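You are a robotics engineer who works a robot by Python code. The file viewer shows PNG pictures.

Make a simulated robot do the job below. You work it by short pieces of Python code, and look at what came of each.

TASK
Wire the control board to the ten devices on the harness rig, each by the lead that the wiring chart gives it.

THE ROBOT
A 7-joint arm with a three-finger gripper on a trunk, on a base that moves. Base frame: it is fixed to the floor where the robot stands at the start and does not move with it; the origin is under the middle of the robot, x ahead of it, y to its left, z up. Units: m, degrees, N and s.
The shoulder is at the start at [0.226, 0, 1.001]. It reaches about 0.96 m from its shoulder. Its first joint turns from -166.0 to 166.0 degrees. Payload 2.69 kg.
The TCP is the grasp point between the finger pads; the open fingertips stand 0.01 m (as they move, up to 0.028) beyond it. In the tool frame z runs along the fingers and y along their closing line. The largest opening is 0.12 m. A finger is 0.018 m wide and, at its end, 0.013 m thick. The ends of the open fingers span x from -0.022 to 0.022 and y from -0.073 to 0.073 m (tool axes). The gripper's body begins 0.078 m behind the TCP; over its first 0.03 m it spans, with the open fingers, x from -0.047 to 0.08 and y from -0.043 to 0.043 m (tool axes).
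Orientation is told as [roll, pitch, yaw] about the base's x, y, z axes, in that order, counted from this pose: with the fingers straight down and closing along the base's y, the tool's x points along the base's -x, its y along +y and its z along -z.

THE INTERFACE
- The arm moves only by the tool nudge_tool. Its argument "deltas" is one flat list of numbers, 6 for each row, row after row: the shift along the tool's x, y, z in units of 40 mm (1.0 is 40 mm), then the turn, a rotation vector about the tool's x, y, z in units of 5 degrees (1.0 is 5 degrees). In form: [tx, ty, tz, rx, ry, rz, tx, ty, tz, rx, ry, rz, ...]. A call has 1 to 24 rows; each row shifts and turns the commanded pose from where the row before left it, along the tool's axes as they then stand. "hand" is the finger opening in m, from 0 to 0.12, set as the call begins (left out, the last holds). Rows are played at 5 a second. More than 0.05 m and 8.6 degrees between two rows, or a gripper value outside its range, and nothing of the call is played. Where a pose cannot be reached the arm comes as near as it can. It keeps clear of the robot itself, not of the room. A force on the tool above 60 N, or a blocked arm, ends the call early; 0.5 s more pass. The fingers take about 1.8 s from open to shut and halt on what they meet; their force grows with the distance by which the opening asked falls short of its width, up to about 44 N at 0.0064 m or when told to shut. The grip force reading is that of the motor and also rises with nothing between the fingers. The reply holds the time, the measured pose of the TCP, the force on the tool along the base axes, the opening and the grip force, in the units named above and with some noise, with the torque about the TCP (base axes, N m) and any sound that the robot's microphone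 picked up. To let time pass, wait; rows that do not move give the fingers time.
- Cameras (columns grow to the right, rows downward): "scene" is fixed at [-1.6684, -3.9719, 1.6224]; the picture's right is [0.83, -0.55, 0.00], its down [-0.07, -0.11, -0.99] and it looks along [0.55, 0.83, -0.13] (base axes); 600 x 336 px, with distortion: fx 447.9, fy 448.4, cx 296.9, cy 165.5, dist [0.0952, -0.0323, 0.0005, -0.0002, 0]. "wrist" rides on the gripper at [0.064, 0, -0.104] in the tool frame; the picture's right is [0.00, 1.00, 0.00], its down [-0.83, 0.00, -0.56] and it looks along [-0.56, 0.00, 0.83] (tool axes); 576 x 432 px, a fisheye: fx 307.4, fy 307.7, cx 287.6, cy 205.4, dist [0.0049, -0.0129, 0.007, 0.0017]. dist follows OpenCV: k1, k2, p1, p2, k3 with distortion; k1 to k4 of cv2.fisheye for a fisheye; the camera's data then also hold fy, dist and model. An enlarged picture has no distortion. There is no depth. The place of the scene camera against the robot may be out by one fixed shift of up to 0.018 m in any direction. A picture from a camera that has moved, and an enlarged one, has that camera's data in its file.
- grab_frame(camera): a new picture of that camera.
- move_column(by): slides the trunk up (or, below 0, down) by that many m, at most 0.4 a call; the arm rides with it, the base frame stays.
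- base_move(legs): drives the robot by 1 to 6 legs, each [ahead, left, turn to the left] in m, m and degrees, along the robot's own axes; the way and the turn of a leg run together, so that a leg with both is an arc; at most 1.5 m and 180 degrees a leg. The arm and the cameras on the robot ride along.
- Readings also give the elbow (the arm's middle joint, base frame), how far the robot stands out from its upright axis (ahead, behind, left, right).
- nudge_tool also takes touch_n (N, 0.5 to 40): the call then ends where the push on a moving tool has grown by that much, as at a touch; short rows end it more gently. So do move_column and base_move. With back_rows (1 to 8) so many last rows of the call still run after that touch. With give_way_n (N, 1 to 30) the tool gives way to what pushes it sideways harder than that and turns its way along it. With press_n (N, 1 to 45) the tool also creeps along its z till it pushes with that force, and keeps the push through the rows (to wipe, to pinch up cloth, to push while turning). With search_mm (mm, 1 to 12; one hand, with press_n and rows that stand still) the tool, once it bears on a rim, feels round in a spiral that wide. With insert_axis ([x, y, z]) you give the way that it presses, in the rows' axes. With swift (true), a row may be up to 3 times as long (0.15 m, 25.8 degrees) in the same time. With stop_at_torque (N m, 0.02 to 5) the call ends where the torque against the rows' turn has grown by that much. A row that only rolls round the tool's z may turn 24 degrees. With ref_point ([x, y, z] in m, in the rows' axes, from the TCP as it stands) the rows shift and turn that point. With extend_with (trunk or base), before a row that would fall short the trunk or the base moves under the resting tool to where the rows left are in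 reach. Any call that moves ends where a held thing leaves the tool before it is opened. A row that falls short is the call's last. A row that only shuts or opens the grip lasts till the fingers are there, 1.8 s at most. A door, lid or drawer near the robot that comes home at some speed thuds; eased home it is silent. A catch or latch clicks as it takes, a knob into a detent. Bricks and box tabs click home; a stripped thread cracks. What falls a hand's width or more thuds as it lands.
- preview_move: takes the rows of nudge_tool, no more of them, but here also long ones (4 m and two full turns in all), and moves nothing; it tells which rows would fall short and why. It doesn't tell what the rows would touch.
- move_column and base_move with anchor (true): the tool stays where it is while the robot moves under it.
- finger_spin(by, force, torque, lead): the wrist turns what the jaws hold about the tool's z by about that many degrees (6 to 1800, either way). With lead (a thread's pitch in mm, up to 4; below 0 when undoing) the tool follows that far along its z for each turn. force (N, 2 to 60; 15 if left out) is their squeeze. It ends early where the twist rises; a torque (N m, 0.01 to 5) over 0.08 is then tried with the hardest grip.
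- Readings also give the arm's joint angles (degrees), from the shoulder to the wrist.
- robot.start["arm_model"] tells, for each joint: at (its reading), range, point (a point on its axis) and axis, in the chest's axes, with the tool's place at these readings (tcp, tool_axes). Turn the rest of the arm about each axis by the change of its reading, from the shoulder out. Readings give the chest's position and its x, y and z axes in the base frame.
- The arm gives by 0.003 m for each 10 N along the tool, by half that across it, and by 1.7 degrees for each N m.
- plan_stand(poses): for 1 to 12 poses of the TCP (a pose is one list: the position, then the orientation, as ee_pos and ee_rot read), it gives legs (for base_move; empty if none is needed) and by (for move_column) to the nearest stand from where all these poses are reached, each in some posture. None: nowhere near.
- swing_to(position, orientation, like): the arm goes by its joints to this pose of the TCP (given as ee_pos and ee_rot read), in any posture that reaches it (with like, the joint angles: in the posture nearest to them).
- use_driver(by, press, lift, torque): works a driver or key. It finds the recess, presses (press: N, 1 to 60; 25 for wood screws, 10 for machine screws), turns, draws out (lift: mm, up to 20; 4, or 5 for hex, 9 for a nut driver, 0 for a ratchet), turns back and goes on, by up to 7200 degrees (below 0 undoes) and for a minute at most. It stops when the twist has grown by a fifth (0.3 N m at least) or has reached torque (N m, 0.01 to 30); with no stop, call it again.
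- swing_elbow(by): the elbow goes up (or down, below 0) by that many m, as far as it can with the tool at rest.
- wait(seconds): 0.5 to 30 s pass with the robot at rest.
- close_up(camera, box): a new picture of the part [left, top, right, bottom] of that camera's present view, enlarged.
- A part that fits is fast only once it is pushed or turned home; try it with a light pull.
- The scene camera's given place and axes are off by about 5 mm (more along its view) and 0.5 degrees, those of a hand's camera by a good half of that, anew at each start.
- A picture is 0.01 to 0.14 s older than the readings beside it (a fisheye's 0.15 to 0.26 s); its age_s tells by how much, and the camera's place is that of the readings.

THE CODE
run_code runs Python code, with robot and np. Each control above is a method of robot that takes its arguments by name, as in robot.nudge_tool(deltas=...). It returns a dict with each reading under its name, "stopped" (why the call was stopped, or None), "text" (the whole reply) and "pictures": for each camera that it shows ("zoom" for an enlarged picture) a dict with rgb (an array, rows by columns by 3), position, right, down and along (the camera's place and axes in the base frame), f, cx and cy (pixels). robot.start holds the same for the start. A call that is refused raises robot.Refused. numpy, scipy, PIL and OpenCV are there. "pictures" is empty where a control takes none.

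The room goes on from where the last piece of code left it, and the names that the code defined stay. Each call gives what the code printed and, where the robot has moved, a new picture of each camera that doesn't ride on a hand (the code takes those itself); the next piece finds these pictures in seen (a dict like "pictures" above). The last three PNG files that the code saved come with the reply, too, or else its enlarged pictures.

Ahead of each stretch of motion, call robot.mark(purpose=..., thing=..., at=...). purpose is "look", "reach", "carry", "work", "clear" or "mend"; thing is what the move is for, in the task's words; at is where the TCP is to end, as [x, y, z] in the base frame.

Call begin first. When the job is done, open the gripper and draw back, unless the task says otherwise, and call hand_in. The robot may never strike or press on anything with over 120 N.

Request:
begin()

```text
The code runs in /workdir/runs/start0.
time_s: 0.0
ee_pos: [0.552, 0.1559, 1.1478]
ee_rot: [0.1, -0.1, 0.0]
wrist_force: [0.6, 1.2, 0.5]
moment: [0.03, 0.03, 0.01]
finger_gap: 0.1198
grip_force: 0.2
joint angles: [36.6, 121.8, -53.6, 98.0, -49.2, 115.2, -98.4]
elbow: [0.4818, -0.152, 1.2063]
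trunk travel left (down, up): [-0.578, 0.035]
robot x, y, heading: [0.0026, 0.0021, 0.0]
stands out: [0.599, 0.306, 0.306, 0.306]
chest position: [0.126, 0.0003, 1.0011]
chest axes: [[1.0, 0.0, 0.0], [0.0, 1.0, 0.0], [0.0, 0.0, 1.0]]
at 0 s; pictures: scene
```

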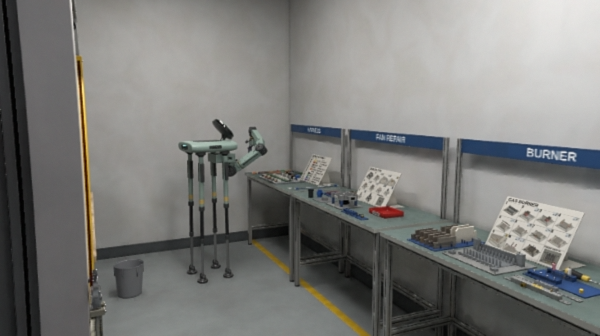

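```python
from PIL import Image
import json
print({k:v for k,v in robot.start.items() if k not in('pictures',)})
r=robot.grab_frame(camera='wrist')
p=r['pictures']['wrist']
print({k:v for k,v in p.items() if k!='rgb'})
Image.fromarray(p['rgb']).resize((1152,864),Image.LANCZOS).save('w0.png')
r=robot.close_up(camera='scene',box=[230,120,350,210])
p=r['pictures']['zoom'];Image.fromarray(p['rgb']).save('z0.png')
print({k:v for k,v in p.items() if k!='rgb'}, p['rgb'].shape)
```

```text
{'stopped': None, 'text': 'time_s: 0.0\nee_pos: [0.552, 0.1559, 1.1478]\nee_rot: [0.1, -0.1, 0.0]\nwrist_force: [0.6, 1.2, 0.5]\nmoment: [0.03, 0.03, 0.01]\nfinger_gap: 0.1198\ngrip_force: 0.2\njoint angles: [36.6, 121.8, -53.6, 98.0, -49.2, 115.2, -98.4]\nelbow: [0.4818, -0.152, 1.2063]\ntrunk travel left (down, up): [-0.578, 0.035]\nrobot x, y, heading: [0.0026, 0.0021, 0.0]\nstands out: [0.599, 0.306, 0.306, 0.306]\nchest position: [0.126, 0.0003, 1.0011]\nchest axes: [[1.0, 0.0, 0.0], [0.0, 1.0, 0.0], [0.0, 0.0, 1.0]]', 'time_s': 0.0, 'ee_pos': [0.552, 0.1559, 1.1478], 'ee_rot': [0.1, -0.1, 0.0], 'wrist_force': [0.6, 1.2, 0.5], 'moment': [0.03, 0.03, 0.01], 'finger_gap': 0.1198, 'grip_force': 0.2, 'joint angles': [36.6, 121.8, -53.6, 98.0, -49.2, 115.2, -98.4], 'elbow': [0.4818, -0.152, 1.2063], 'trunk travel left (down, up)': [-0.578, 0.035], 'robot x, y, heading': [0.0026, 0.0021, 0.0], 'stands out': [0.599, 0.306, 0.306, 0.306], 'chest position': [0.126, 0.0003, 1.0011], 'chest axes': [[1.0, 0.0, 0.0], [0.0, 1.0, 0.0], [0.0, 0.0, 1.0]], 'arm_model': {'at': [36.56, 121.82, -53.61, 97.96, -49.18, 115.16, -98.41], 'range': [[-164.0, 164.0], [-66.0, 124.0], [-147.0, 147.0], [2.0, 147.0], [-164.0, 164.0], [-115.0, 115.0], [-172.0, 172.0]], 'point': [[0.1, 0.0, 0.1], [0.1, 0.0, 0.0], [0.1737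, -0.0547, 0.0569], [0.3537, -0.1528, 0.2076], [0.3939, -0.0634, 0.2776], [0.4261, 0.1557, 0.3819], [0.4261, 0.1558, 0.3119]], 'axis': [[0.0, 0.0, -1.0], [-0.5957, -0.8032, 0.0], [0.6825, -0.5062, 0.5273], [-0.6944, -0.2237, 0.684], [0.1316, 0.895, 0.4262], [-0.9893, 0.1459, -0.0008], [0.001, 0.001, -1.0]], 'slides': [False, False, False, False, False, False, False], 'tcp': [0.4263, 0.156, 0.1465], 'tool_axes': [[-1.0, -0.0003, -0.001], [-0.0003, 1.0, 0.001], [0.001, 0.001, -1.0]]}}
{'position': array([0.487 , 0.1554, 1.2502]), 'right': array([-4.4e-03,  1.0e+00,  6.0e-04]), 'down': array([0.8304, 0.0033, 0.5572]), 'along': array([ 0.5572,  0.0029, -0.8304]), 'f': 307.4, 'cx': 287.6, 'cy': 205.4, 'fy': 307.7, 'dist': array([ 0.0049, -0.0129,  0.007 ,  0.0017]), 'model': 'fisheye', 'age_s': 0.165}
{'position': array([-1.6684, -3.9719,  1.6224]), 'right': array([ 0.8335, -0.5525,  0.    ]), 'down': array([-0.0725, -0.1093, -0.9914]), 'along': array([ 0.5477,  0.8263, -0.1312]), 'f': 1655.0, 'cx': 325.2, 'cy': 167.7, 'age_s': 0.09} (332, 600, 3)
at 0 s; pictures: w0.png, z0.png
```

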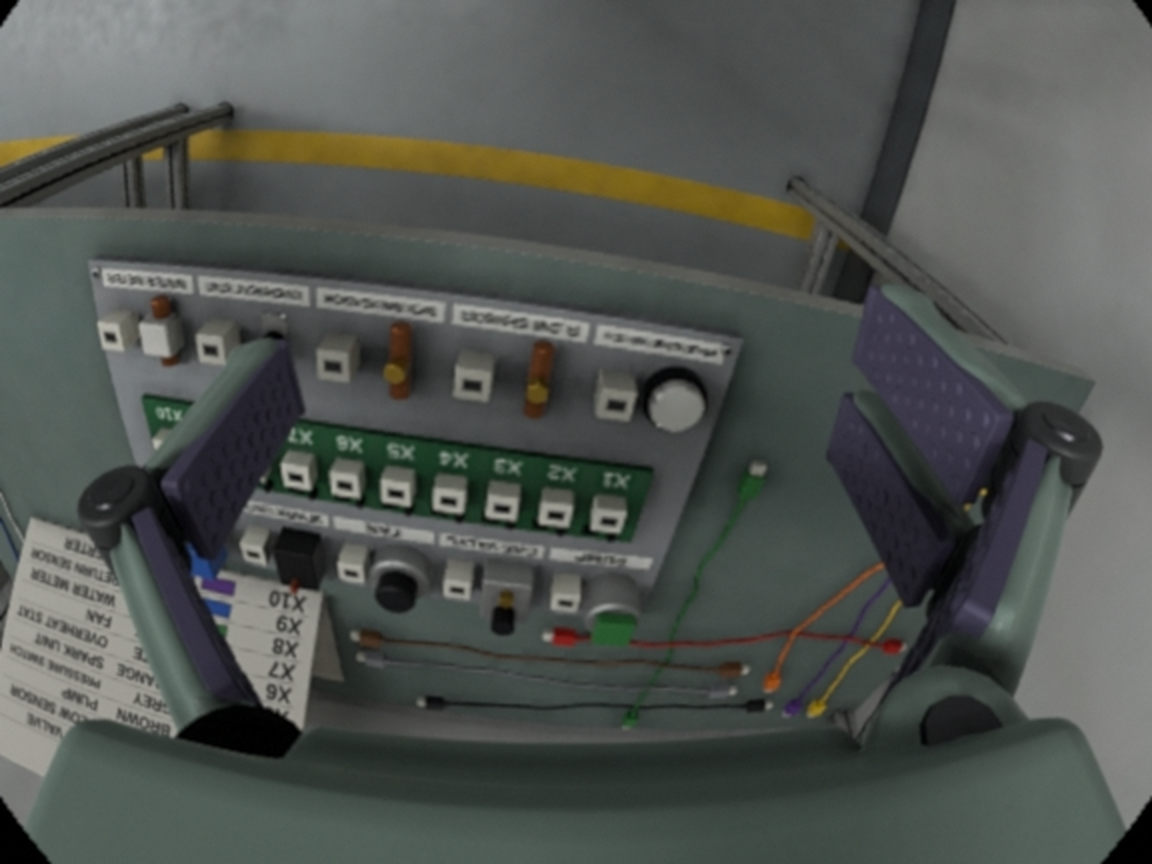

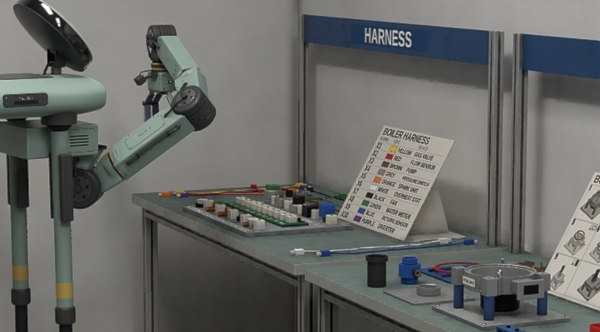

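```python
def zoom(cam,box,name,scale=2,rot=False):
    r=robot.close_up(camera=cam,box=box)
    p=r['pictures']['zoom']
    im=Image.fromarray(p['rgb'])
    if rot: im=im.rotate(180)
    im=im.resize((int(im.width*scale),int(im.height*scale)),Image.LANCZOS); im.save(name)
    return p
p=zoom('scene',[298,150,338,188],'z0.png')
print(p['f'],p['rgb'].shape)
p=zoom('scene',[240,160,310,199],'z1.png')
p=zoom('scene',[275,160,345,199],'z2.png')
print(p['f'],p['rgb'].shape)
```

```text
3913.9 (332, 600, 3)
3823.6 (332, 600, 3)
at 0 s; pictures: z0.png, z1.png, z2.png
```

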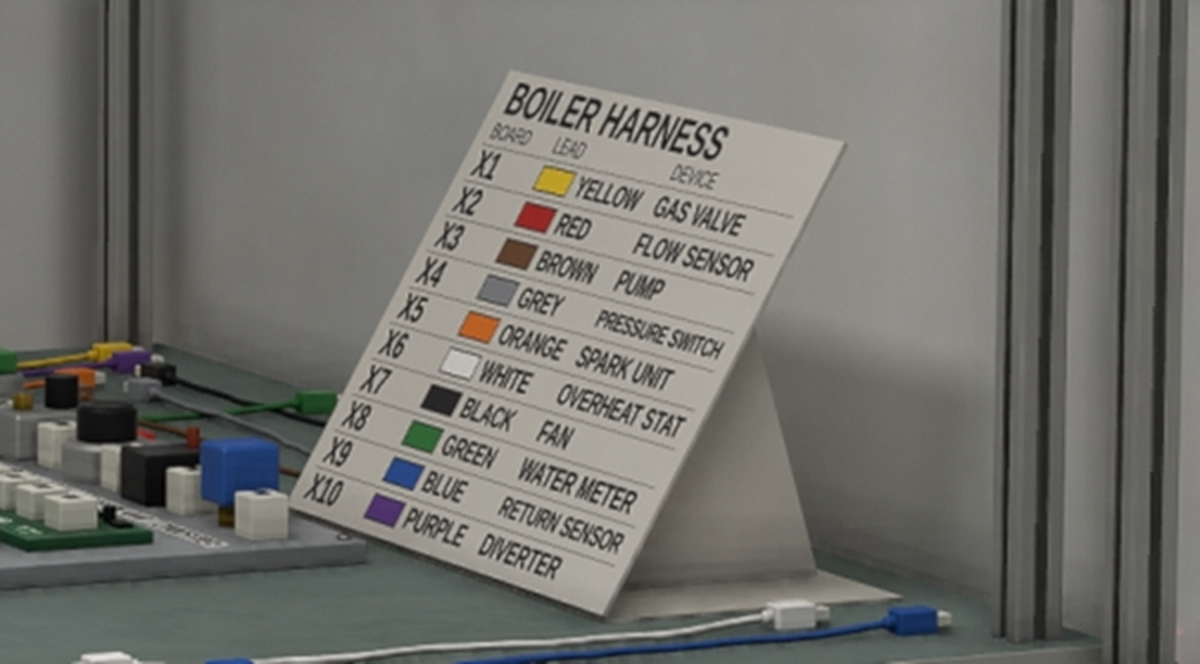

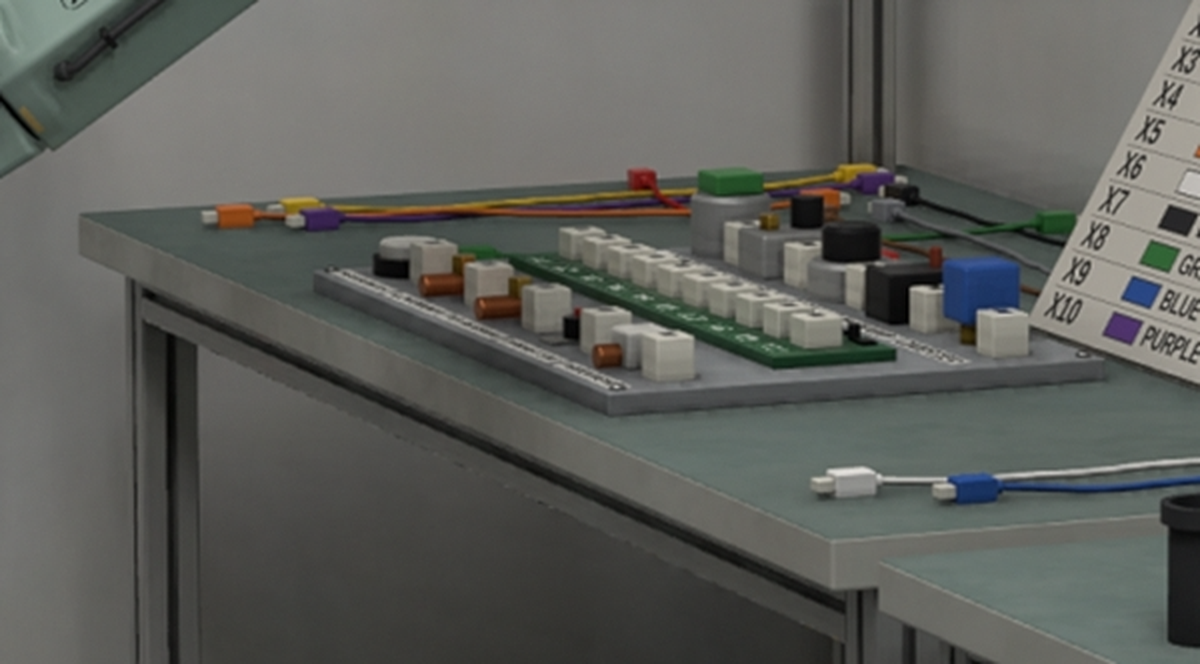

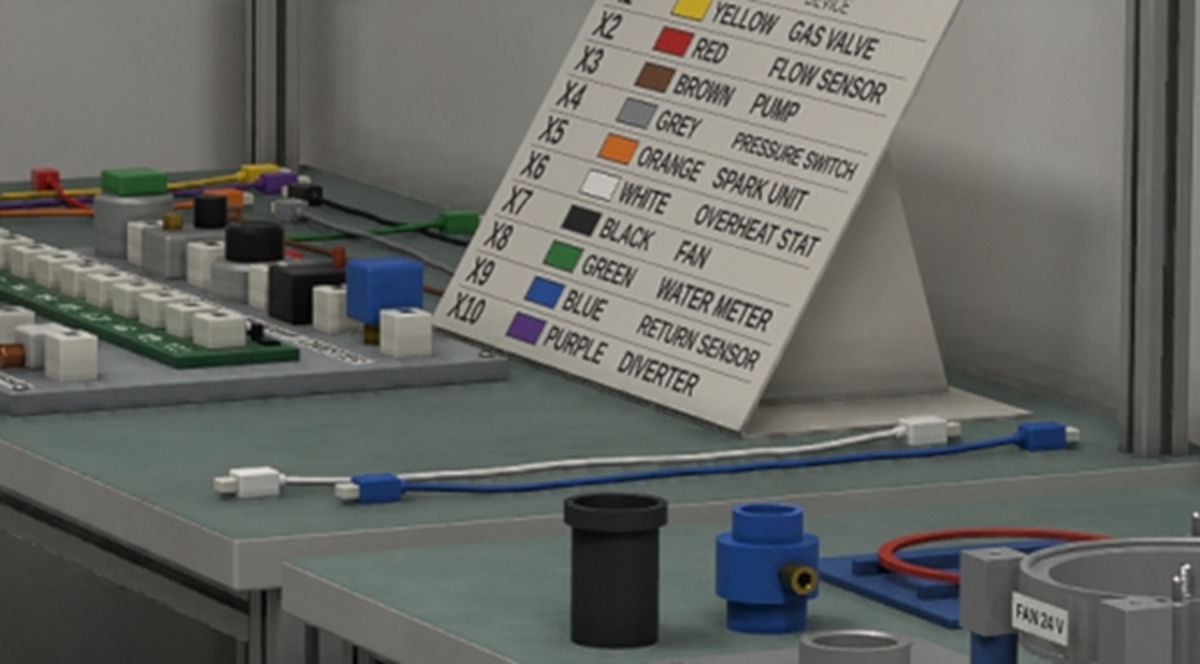

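```python
p=zoom('wrist',[200,140,380,275],'z0.png',rot=True)
print({k:v for k,v in p.items() if k!='rgb'}, p['rgb'].shape)
p=zoom('wrist',[40,120,220,255],'z1.png',rot=True)
p=zoom('wrist',[160,240,340,375],'z2.png',rot=True)
```

```text
{'position': array([0.487 , 0.1554, 1.2502]), 'right': array([-4.4e-03,  1.0e+00,  6.0e-04]), 'down': array([0.8304, 0.0033, 0.5572]), 'along': array([ 0.5572,  0.0029, -0.8304]), 'f': 939.0, 'cx': 279.6, 'cy': 280.9, 'age_s': 0.165} (576, 576, 3)
at 0 s; pictures: z0.png, z1.png, z2.png
```

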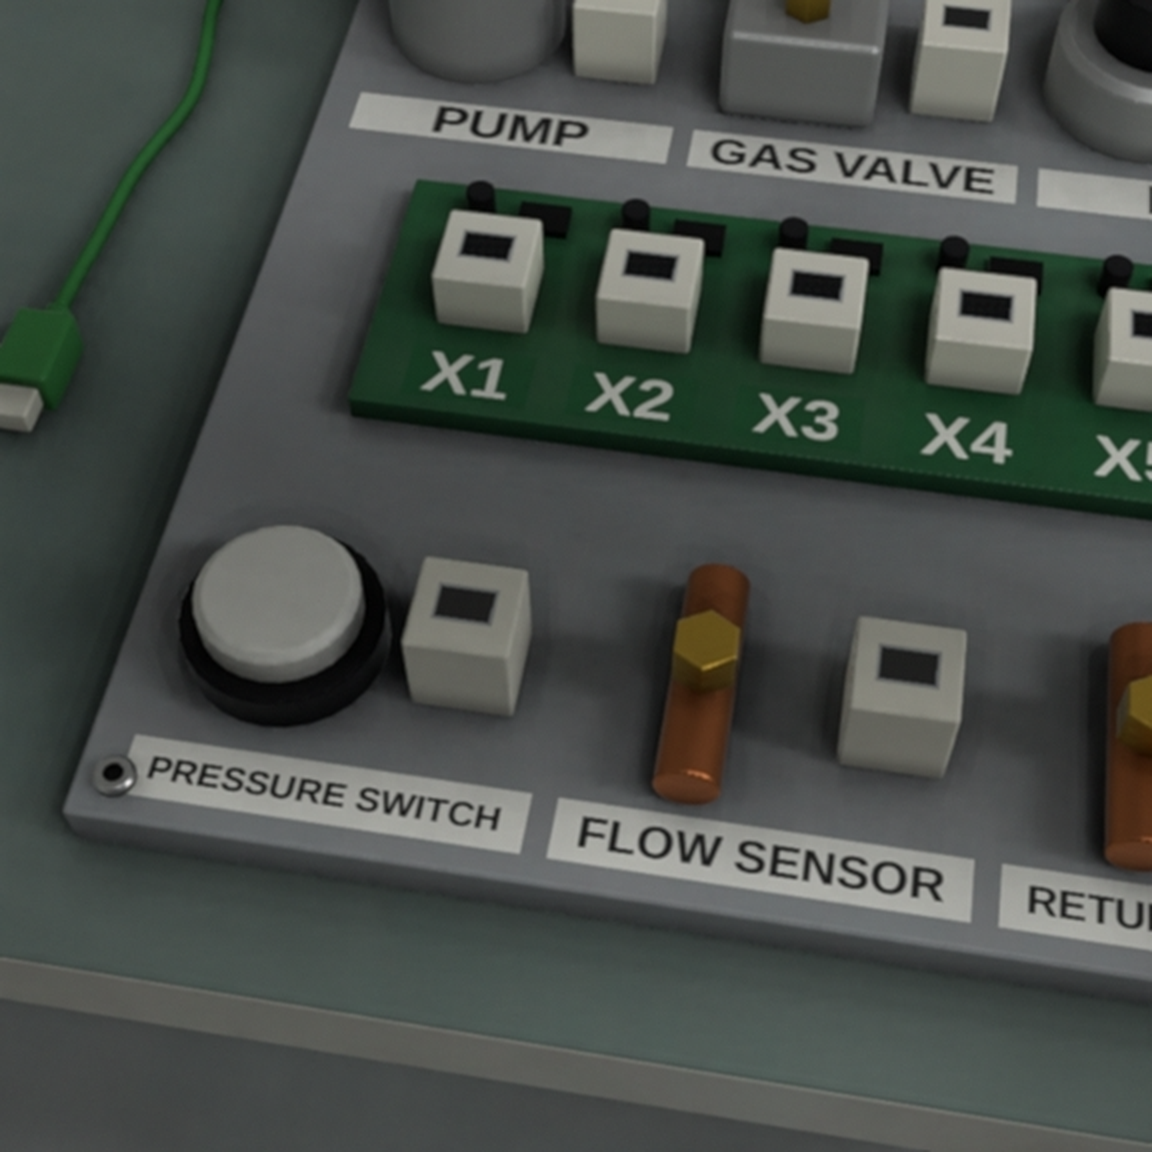

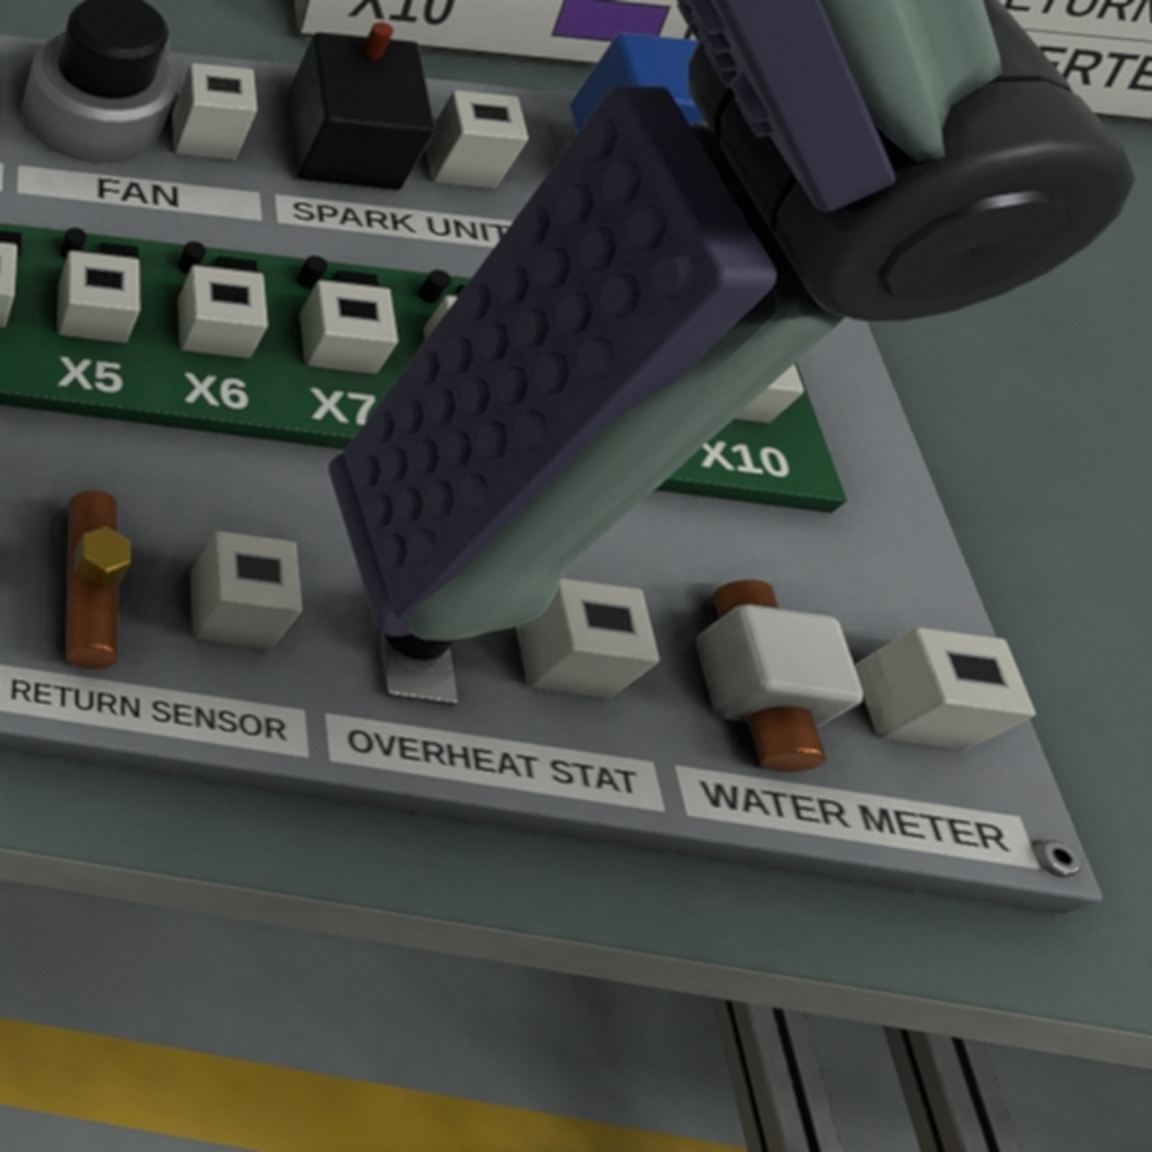

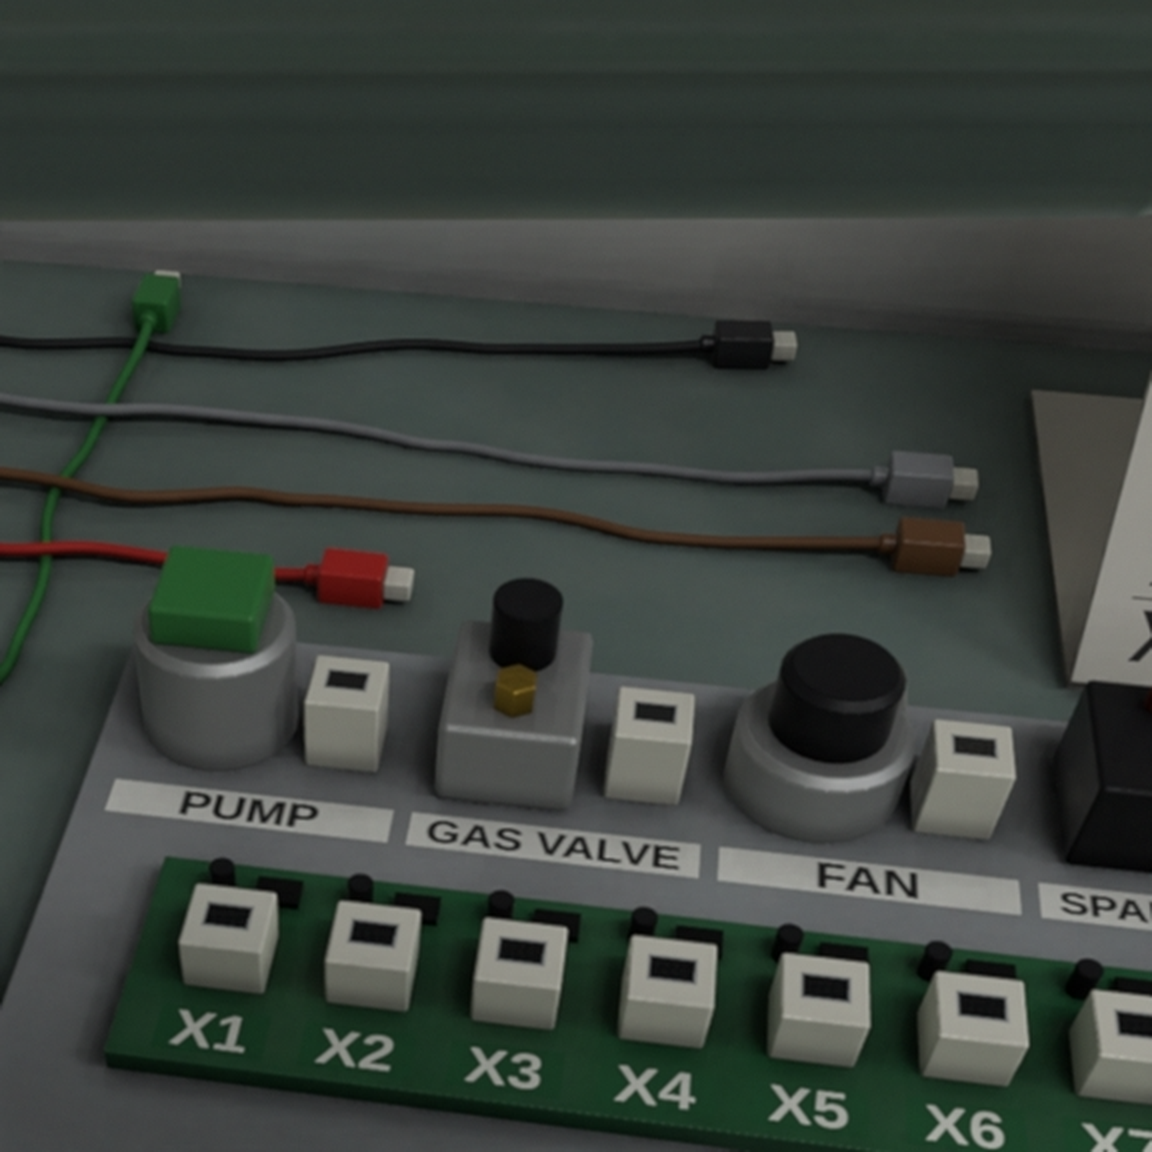

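```python
p=zoom('wrist',[270,175,340,275],'z0.png',rot=True)
p=zoom('wrist',[345,215,410,265],'z1.png',rot=True)
p=zoom('wrist',[340,290,470,380],'z2.png',rot=True)
```

```text
at 0 s; pictures: z0.png, z1.png, z2.png
```

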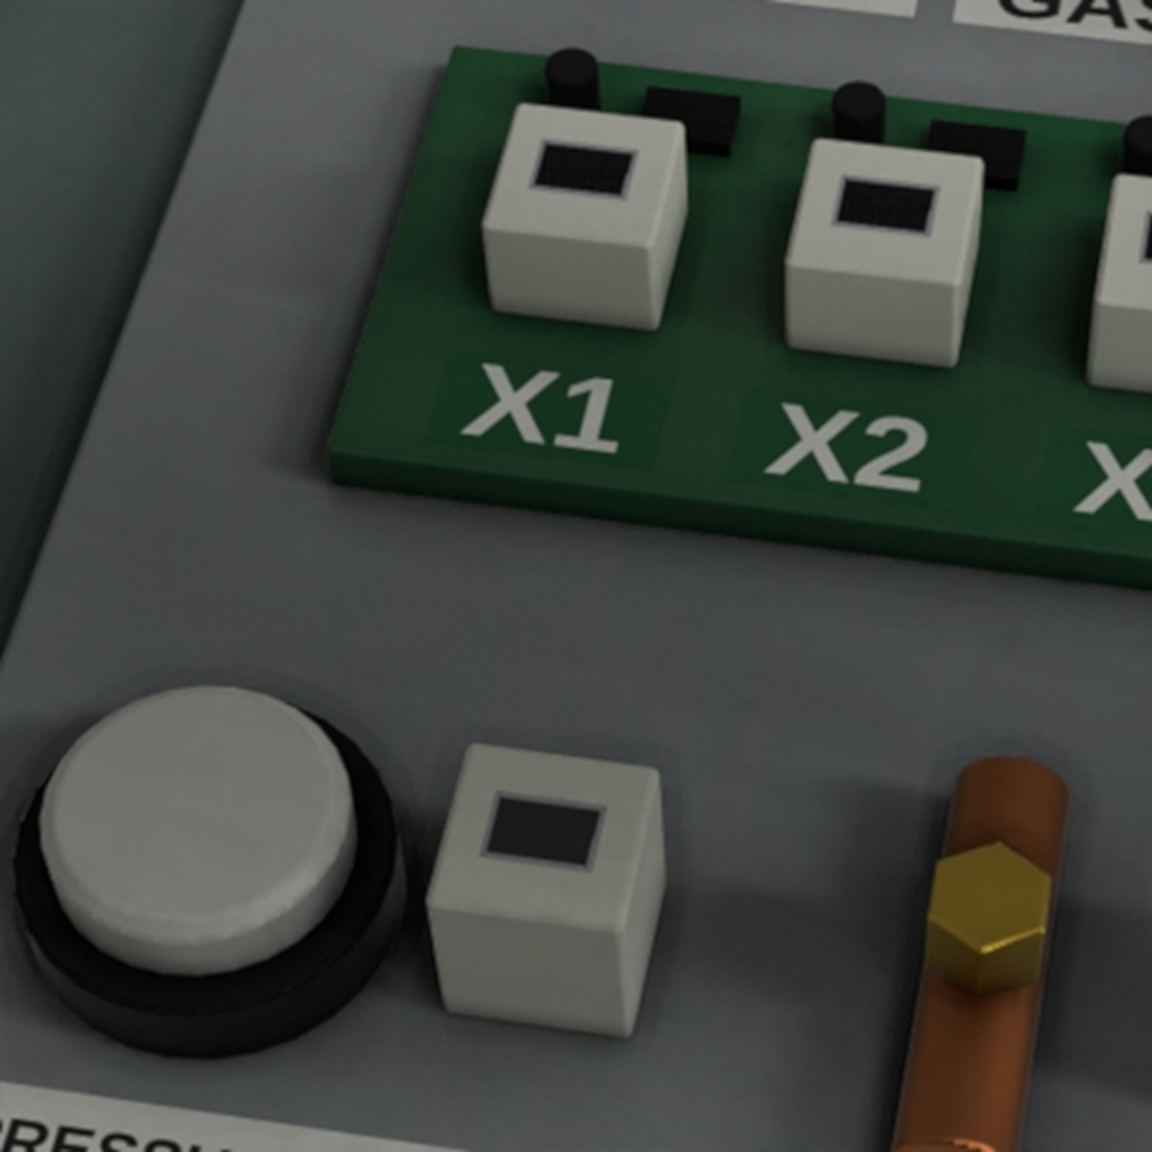

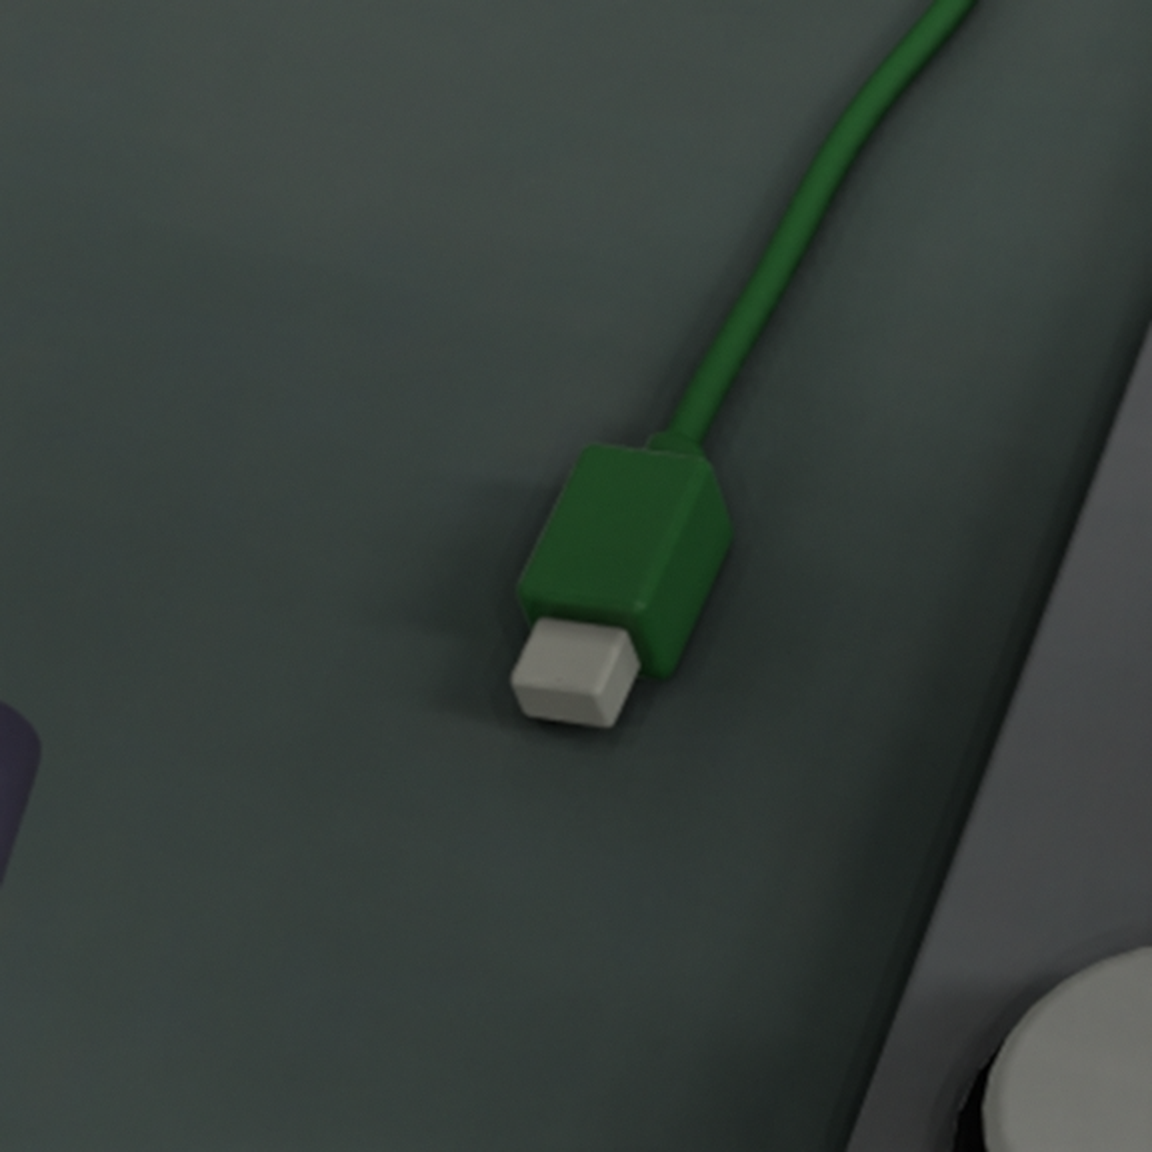

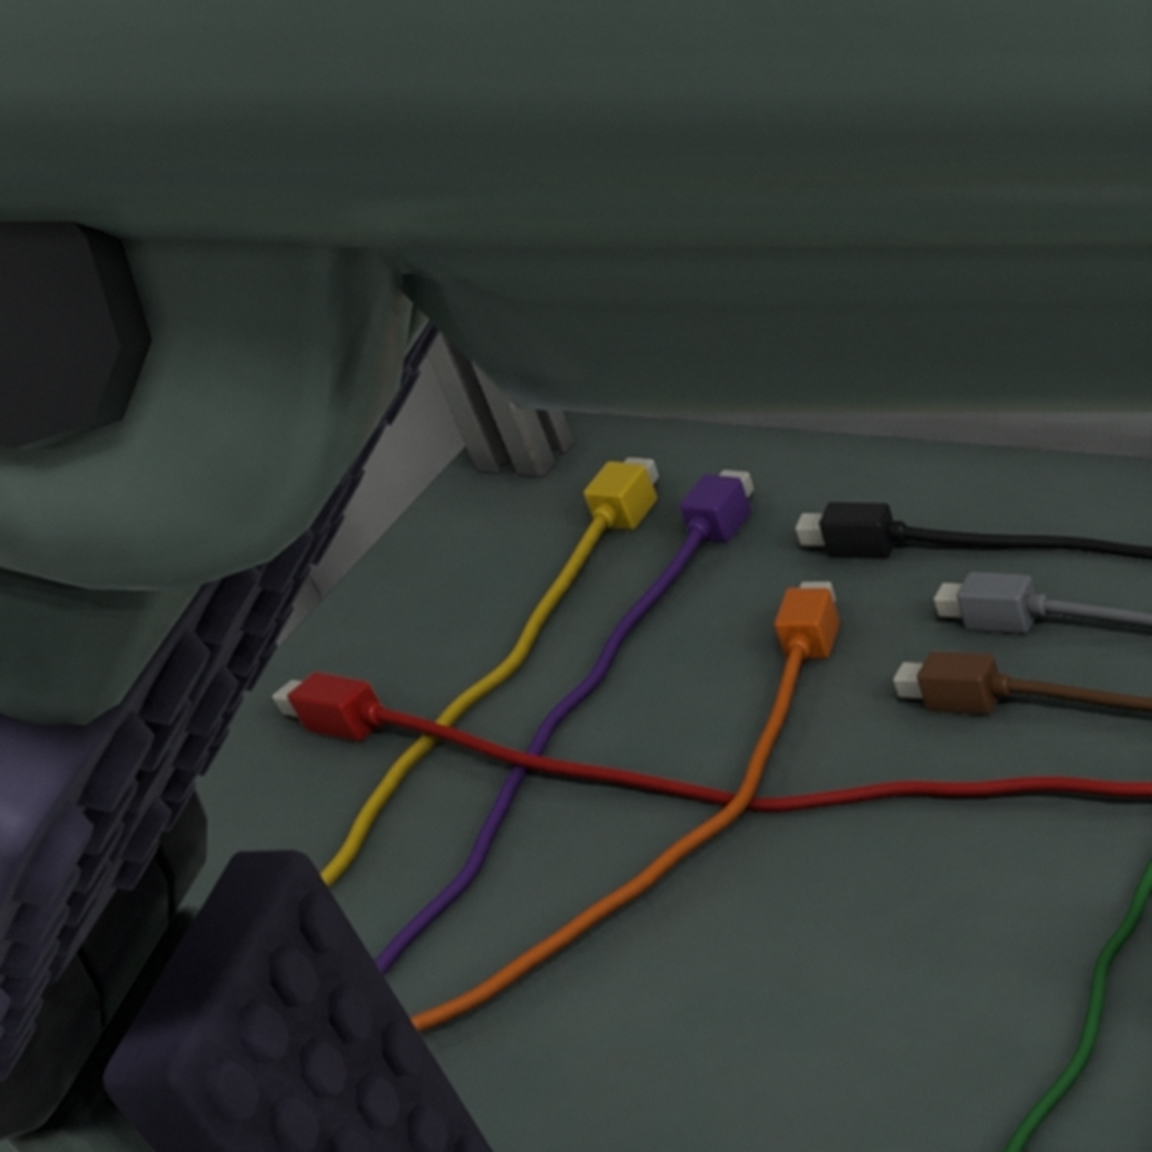

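```python
import cv2
from scipy.spatial.transform import Rotation as Rot
from scipy.optimize import least_squares
np.set_printoptions(precision=4,suppress=True,linewidth=150)
def ray(p,u,v):
    x=(u-p['cx'])/p['f']; y=(v-p['cy'])/p.get('fy',p['f'])
    if p.get('model')=='fisheye':
        q=cv2.fisheye.undistortPoints(np.array([[[x,y]]],float),np.eye(3),np.array(p['dist'],float))[0,0]; x,y=q
    elif 'dist' in p:
        q=cv2.undistortPoints(np.array([[[x,y]]],float),np.eye(3),np.array(p['dist'],float))[0,0]; x,y=q
    d=x*np.array(p['right'])+y*np.array(p['down'])+np.array(p['along'])
    return np.array(p['position'],float),d/np.linalg.norm(d)
def proj(p,P):
    P=np.atleast_2d(np.array(P,float))-np.array(p['position'])
    X=P@np.array(p['right']);Y=P@np.array(p['down']);Z=P@np.array(p['along'])
    if p.get('model')=='fisheye':
        r=np.hypot(X,Y)+1e-12; th=np.arctan2(r,Z); k=p['dist']
        td=th*(1+k[0]*th**2+k[1]*th**4+k[2]*th**6+k[3]*th**8)
        x=X/r*td;y=Y/r*td
    else:
        x=X/Z;y=Y/Z
    return np.stack([x*p['f']+p['cx'],y*p.get('fy',p['f'])+p['cy']],-1)
def onz(p,u,v,z):
    o,d=ray(p,u,v); return o+d*(z-o[2])/d[2]
def tri(rays):
    A=np.zeros((3,3));b=np.zeros(3)
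    for o,d in rays:
        M=np.eye(3)-np.outer(d,d);A+=M;b+=M@o
    P=np.linalg.solve(A,b)
    return P,[np.linalg.norm(np.cross(P-o,d)) for o,d in rays]
def cu(cam,box):
    return robot.close_up(camera=cam,box=[float(b) for b in box])['pictures']['zoom']
S1=cu('scene',[240,160,310,199]); S2=cu('scene',[275,160,345,199])
W0=robot.grab_frame(camera='wrist')['pictures']['wrist']
tiles0=[cu('wrist',[x,y,x+130,y+130]) for x in (0,110,220,330,440) for y in (90,180,260)]
def ortho(pics,z,xr,yr,res=0.001):
    xs=np.arange(xr[1],xr[0],-res); ys=np.arange(yr[1],yr[0],-res)
    X,Y=np.meshgrid(xs,ys,indexing='ij')
    P=np.stack([X.ravel(),Y.ravel(),np.full(X.size,z)],-1)
    out=np.zeros(X.shape+(3,),np.uint8); best=np.full(X.shape,-1e9)
    for p in pics:
        uv=proj(p,P).reshape(X.shape+(2,)).astype(np.float32)
        h,w=p['rgb'].shape[:2]
        front=((P-np.array(p['position']))@np.array(p['along'])).reshape(X.shape)>0
        sc=np.minimum(np.minimum(uv[...,0],w-1-uv[...,0]),np.minimum(uv[...,1],h-1-uv[...,1]))
        if p.get('model')=='fisheye': sc=np.minimum(sc,0.5)
        sc=np.where(front,sc,-1)
        im=cv2.remap(np.ascontiguousarray(p['rgb']),uv[...,0],uv[...,1],cv2.INTER_CUBIC)
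        m=(sc>best)&(sc>=0); out[m]=im[m]; best[m]=sc[m]
    return out
def grid(out,xr,yr,res,step=0.05,gain=1.5):
    out=np.clip(out.astype(float)*gain,0,255).astype(np.uint8)
    for x in np.arange(np.ceil(xr[0]/step)*step,xr[1],step):
        r=int(round((xr[1]-x)/res)); cv2.line(out,(0,r),(12,r),(255,255,0),1); cv2.putText(out,'%.2f'%x,(14,r+4),0,0.4,(255,255,0),1)
        for y in np.arange(np.ceil(yr[0]/step)*step,yr[1],step):
            c=int(round((yr[1]-y)/res)); cv2.drawMarker(out,(c,r),(0,255,255),cv2.MARKER_CROSS,5,1)
    for y in np.arange(np.ceil(yr[0]/step)*step,yr[1],step):
        c=int(round((yr[1]-y)/res)); cv2.line(out,(c,0),(c,12),(255,255,0),1); cv2.putText(out,'%.2f'%y,(c-16,24),0,0.4,(255,255,0),1)
    return out
# rough triangulation
for nm,w,s in [('table FL corner',(1094/2,381/2),(80/2,214/2)),('plate FL',(742/2,339/2),(314/2,270/2)),('plate FR',(89/2,260/2),(609/2,393/2)),('X1',(607/2,519/2),(582/2,229/2)),('water',(112/2,336/2),(668/2,333/2)),('pump top',(612/2,635/2),(730/2,171/2))]:
    print(nm,tri([ray(W0,*w),ray(S1,*s)]))
Image.fromarray(S1['rgb']).resize((1200,664)).save('z0.png')
```

```text
table FL corner (array([0.7039, 0.6867, 0.85  ]), [np.float64(0.016438808826229372), np.float64(0.016438808826229438)])
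plate FL (array([0.662 , 0.2786, 0.8742]), [np.float64(0.015931419185781958), np.float64(0.015931419185781646)])
plate FR (array([ 0.5825, -0.2155,  0.8764]), [np.float64(0.01444474899047165), np.float64(0.014444748990471669)])
X1 (array([0.8006, 0.1853, 0.9052]), [np.float64(0.014199458704061908), np.float64(0.01419945870406207)])
water (array([ 0.6378, -0.1879,  0.9035]), [np.float64(0.013734451766454204), np.float64(0.013734451766454258)])
pump top (array([0.9123, 0.1914, 0.934 ]), [np.float64(0.013014349076453016), np.float64(0.013014349076453022)])
at 0 s; pictures: z0.png
```

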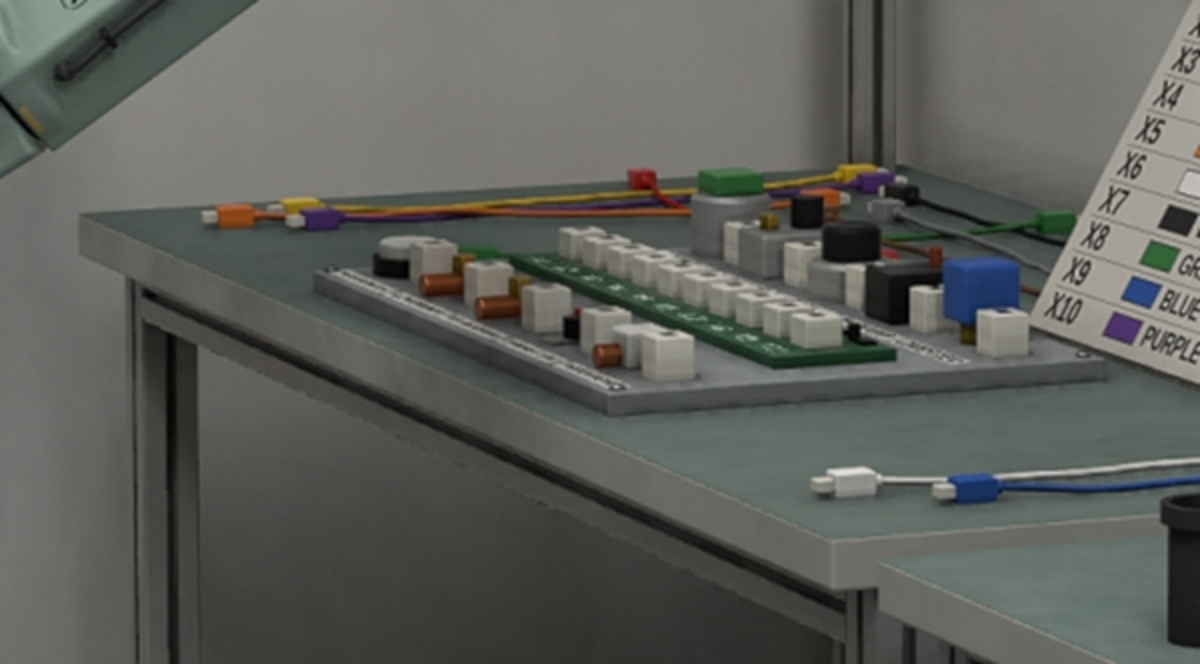

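```python
xr=(0.45,1.35);yr=(-0.65,0.8)
o=ortho(tiles0+[W0],0.86,xr,yr,0.001)
Image.fromarray(grid(o,xr,yr,0.001,0.1)).save('z0.png')
o=ortho([S1,S2],0.835,xr,yr,0.001)
Image.fromarray(grid(o,xr,yr,0.001,0.1)).save('z1.png')
```

```text
at 0 s; pictures: z0.png, z1.png
```

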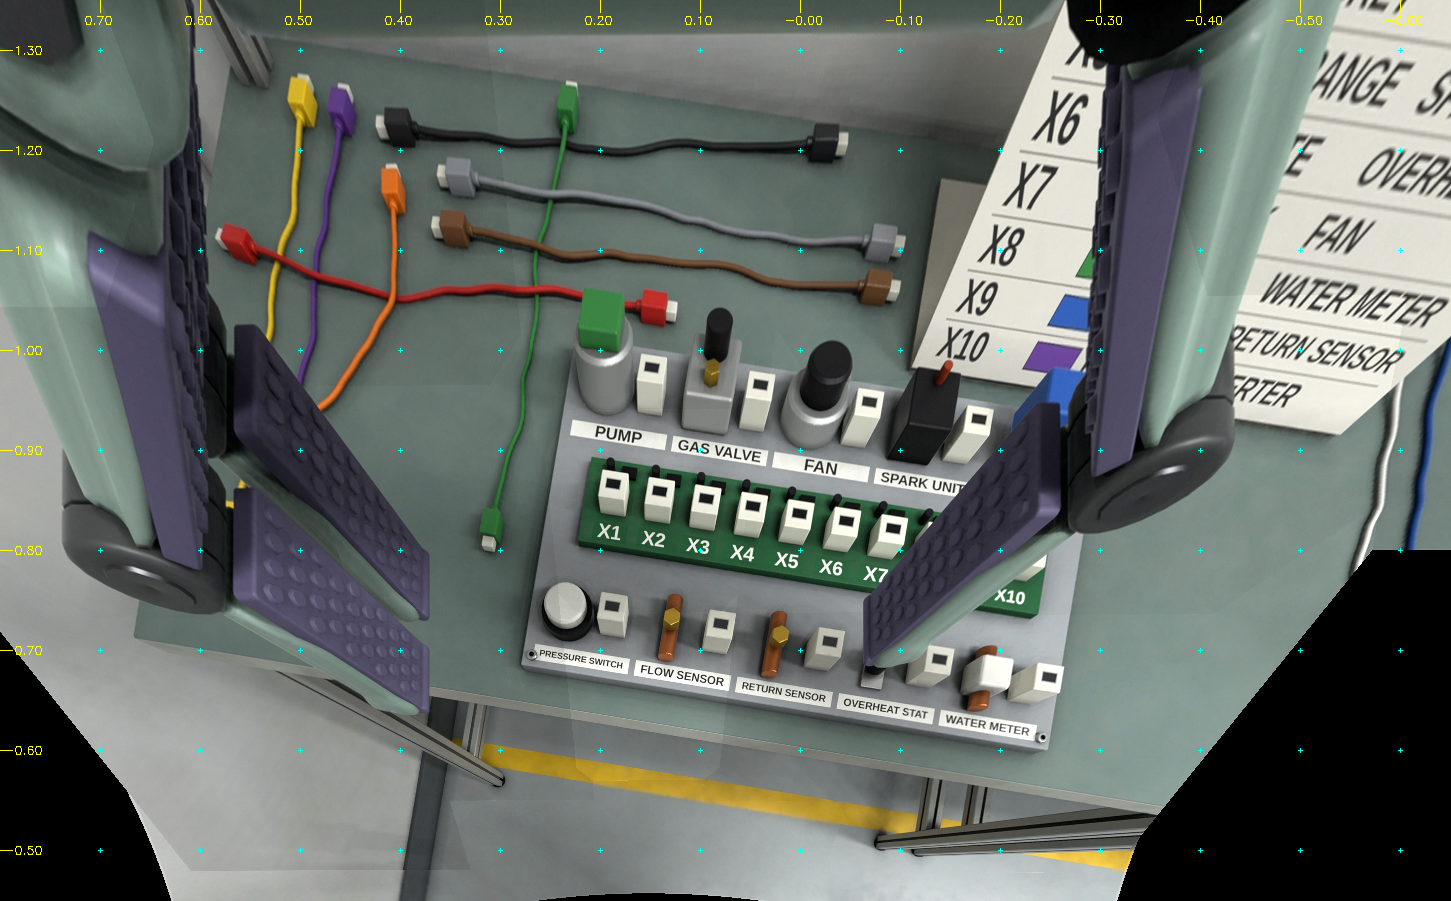

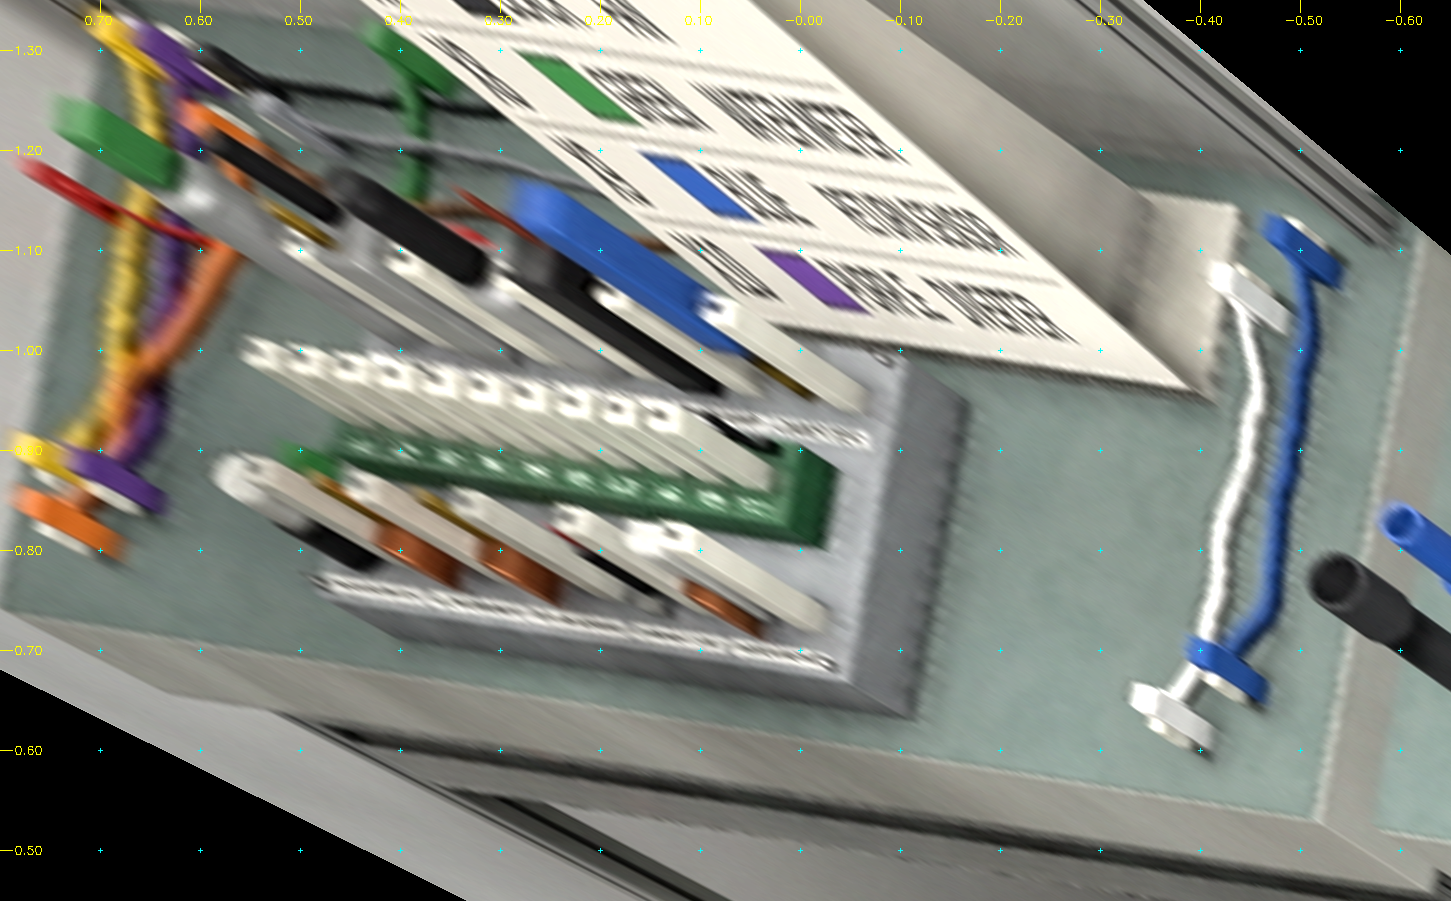

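```python
def Rof(rpy):
    return Rot.from_euler('xyz',rpy,degrees=True).as_matrix()@np.diag([-1.,1,-1])
def rpyof(R):
    return Rot.from_matrix(R@np.diag([-1.,1,-1])).as_euler('xyz',degrees=True)
st=robot.grab_frame(camera='wrist')
print(st.keys())
R0=Rof(robot.start['ee_rot']);P0=np.array(robot.start['ee_pos'])
def totool(p,P,R):
    q=dict(p); q['position']=R.T@(np.array(p['position'])-P)
    for k in('right','down','along'): q[k]=R.T@np.array(p[k])
    return q
def planeview(pics,o,e1,e2,r1,r2,res):
    # columns along e1, rows along e2
    a=np.arange(r1[0],r1[1],res);b=np.arange(r2[0],r2[1],res)
    A,B=np.meshgrid(a,b)
    P=(np.array(o)+A[...,None]*np.array(e1)+B[...,None]*np.array(e2)).reshape(-1,3)
    out=np.zeros(A.shape+(3,),np.uint8); best=np.full(A.shape,-1e9)
    for p in pics:
        uv=proj(p,P).reshape(A.shape+(2,)).astype(np.float32)
        h,w=p['rgb'].shape[:2]
        front=((P-np.array(p['position']))@np.array(p['along'])).reshape(A.shape)>0
        sc=np.minimum(np.minimum(uv[...,0],w-1-uv[...,0]),np.minimum(uv[...,1],h-1-uv[...,1]))
        if p.get('model')=='fisheye': sc=np.minimum(sc,0.5)
        sc=np.where(front,sc,-1)
        im=cv2.remap(np.ascontiguousarray(p['rgb']),uv[...,0],uv[...,1],cv2.INTER_CUBIC)
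        m=(sc>best)&(sc>=0); out[m]=im[m]; best[m]=sc[m]
    return out
def pgrid(out,r1,r2,res,step=0.01,gain=1.6):
    out=np.clip(out.astype(float)*gain,0,255).astype(np.uint8)
    for b in np.arange(np.ceil(r2[0]/step-1e-6)*step,r2[1],step):
        r=int(round((b-r2[0])/res)); cv2.putText(out,'%.0f'%(b*1000),(2,r+4),0,0.4,(255,255,0),1)
        for a in np.arange(np.ceil(r1[0]/step-1e-6)*step,r1[1],step):
            c=int(round((a-r1[0])/res)); cv2.drawMarker(out,(c,r),(0,255,255),cv2.MARKER_CROSS,5,1)
    for a in np.arange(np.ceil(r1[0]/step-1e-6)*step,r1[1],step):
        c=int(round((a-r1[0])/res)); cv2.putText(out,'%.0f'%(a*1000),(c-10,14),0,0.4,(255,255,0),1)
    return out
Wt=totool(W0,P0,R0); print({k:v for k,v in Wt.items() if k!='rgb'})
tt=[totool(t,P0,R0) for t in tiles0]+[Wt]
r1=(-0.04,0.04);r2=(-0.07,0.03)
a=pgrid(planeview(tt,[0,0.06,0],[1,0,0],[0,0,1],r1,r2,0.00015),r1,r2,0.00015)
b=pgrid(planeview(tt,[0,-0.06,0],[1,0,0],[0,0,1],r1,r2,0.00015),r1,r2,0.00015)
Image.fromarray(np.hstack([a,b])).save('z0.png')
p=zoom('scene',[240,120,275,160],'z1.png')
```

```text
dict_keys(['stopped', 'text', 'taken', 'pictures'])
{'position': array([ 0.0648, -0.0003, -0.1025]), 'right': array([0.0044, 1.    , 0.0011]), 'down': array([-0.8314,  0.0043, -0.5557]), 'along': array([-0.5557,  0.0014,  0.8314]), 'f': 307.4, 'cx': 287.6, 'cy': 205.4, 'fy': 307.7, 'dist': array([ 0.0049, -0.0129,  0.007 ,  0.0017]), 'model': 'fisheye', 'age_s': 0.165}
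at 0 s; pictures: z0.png, z1.png
```

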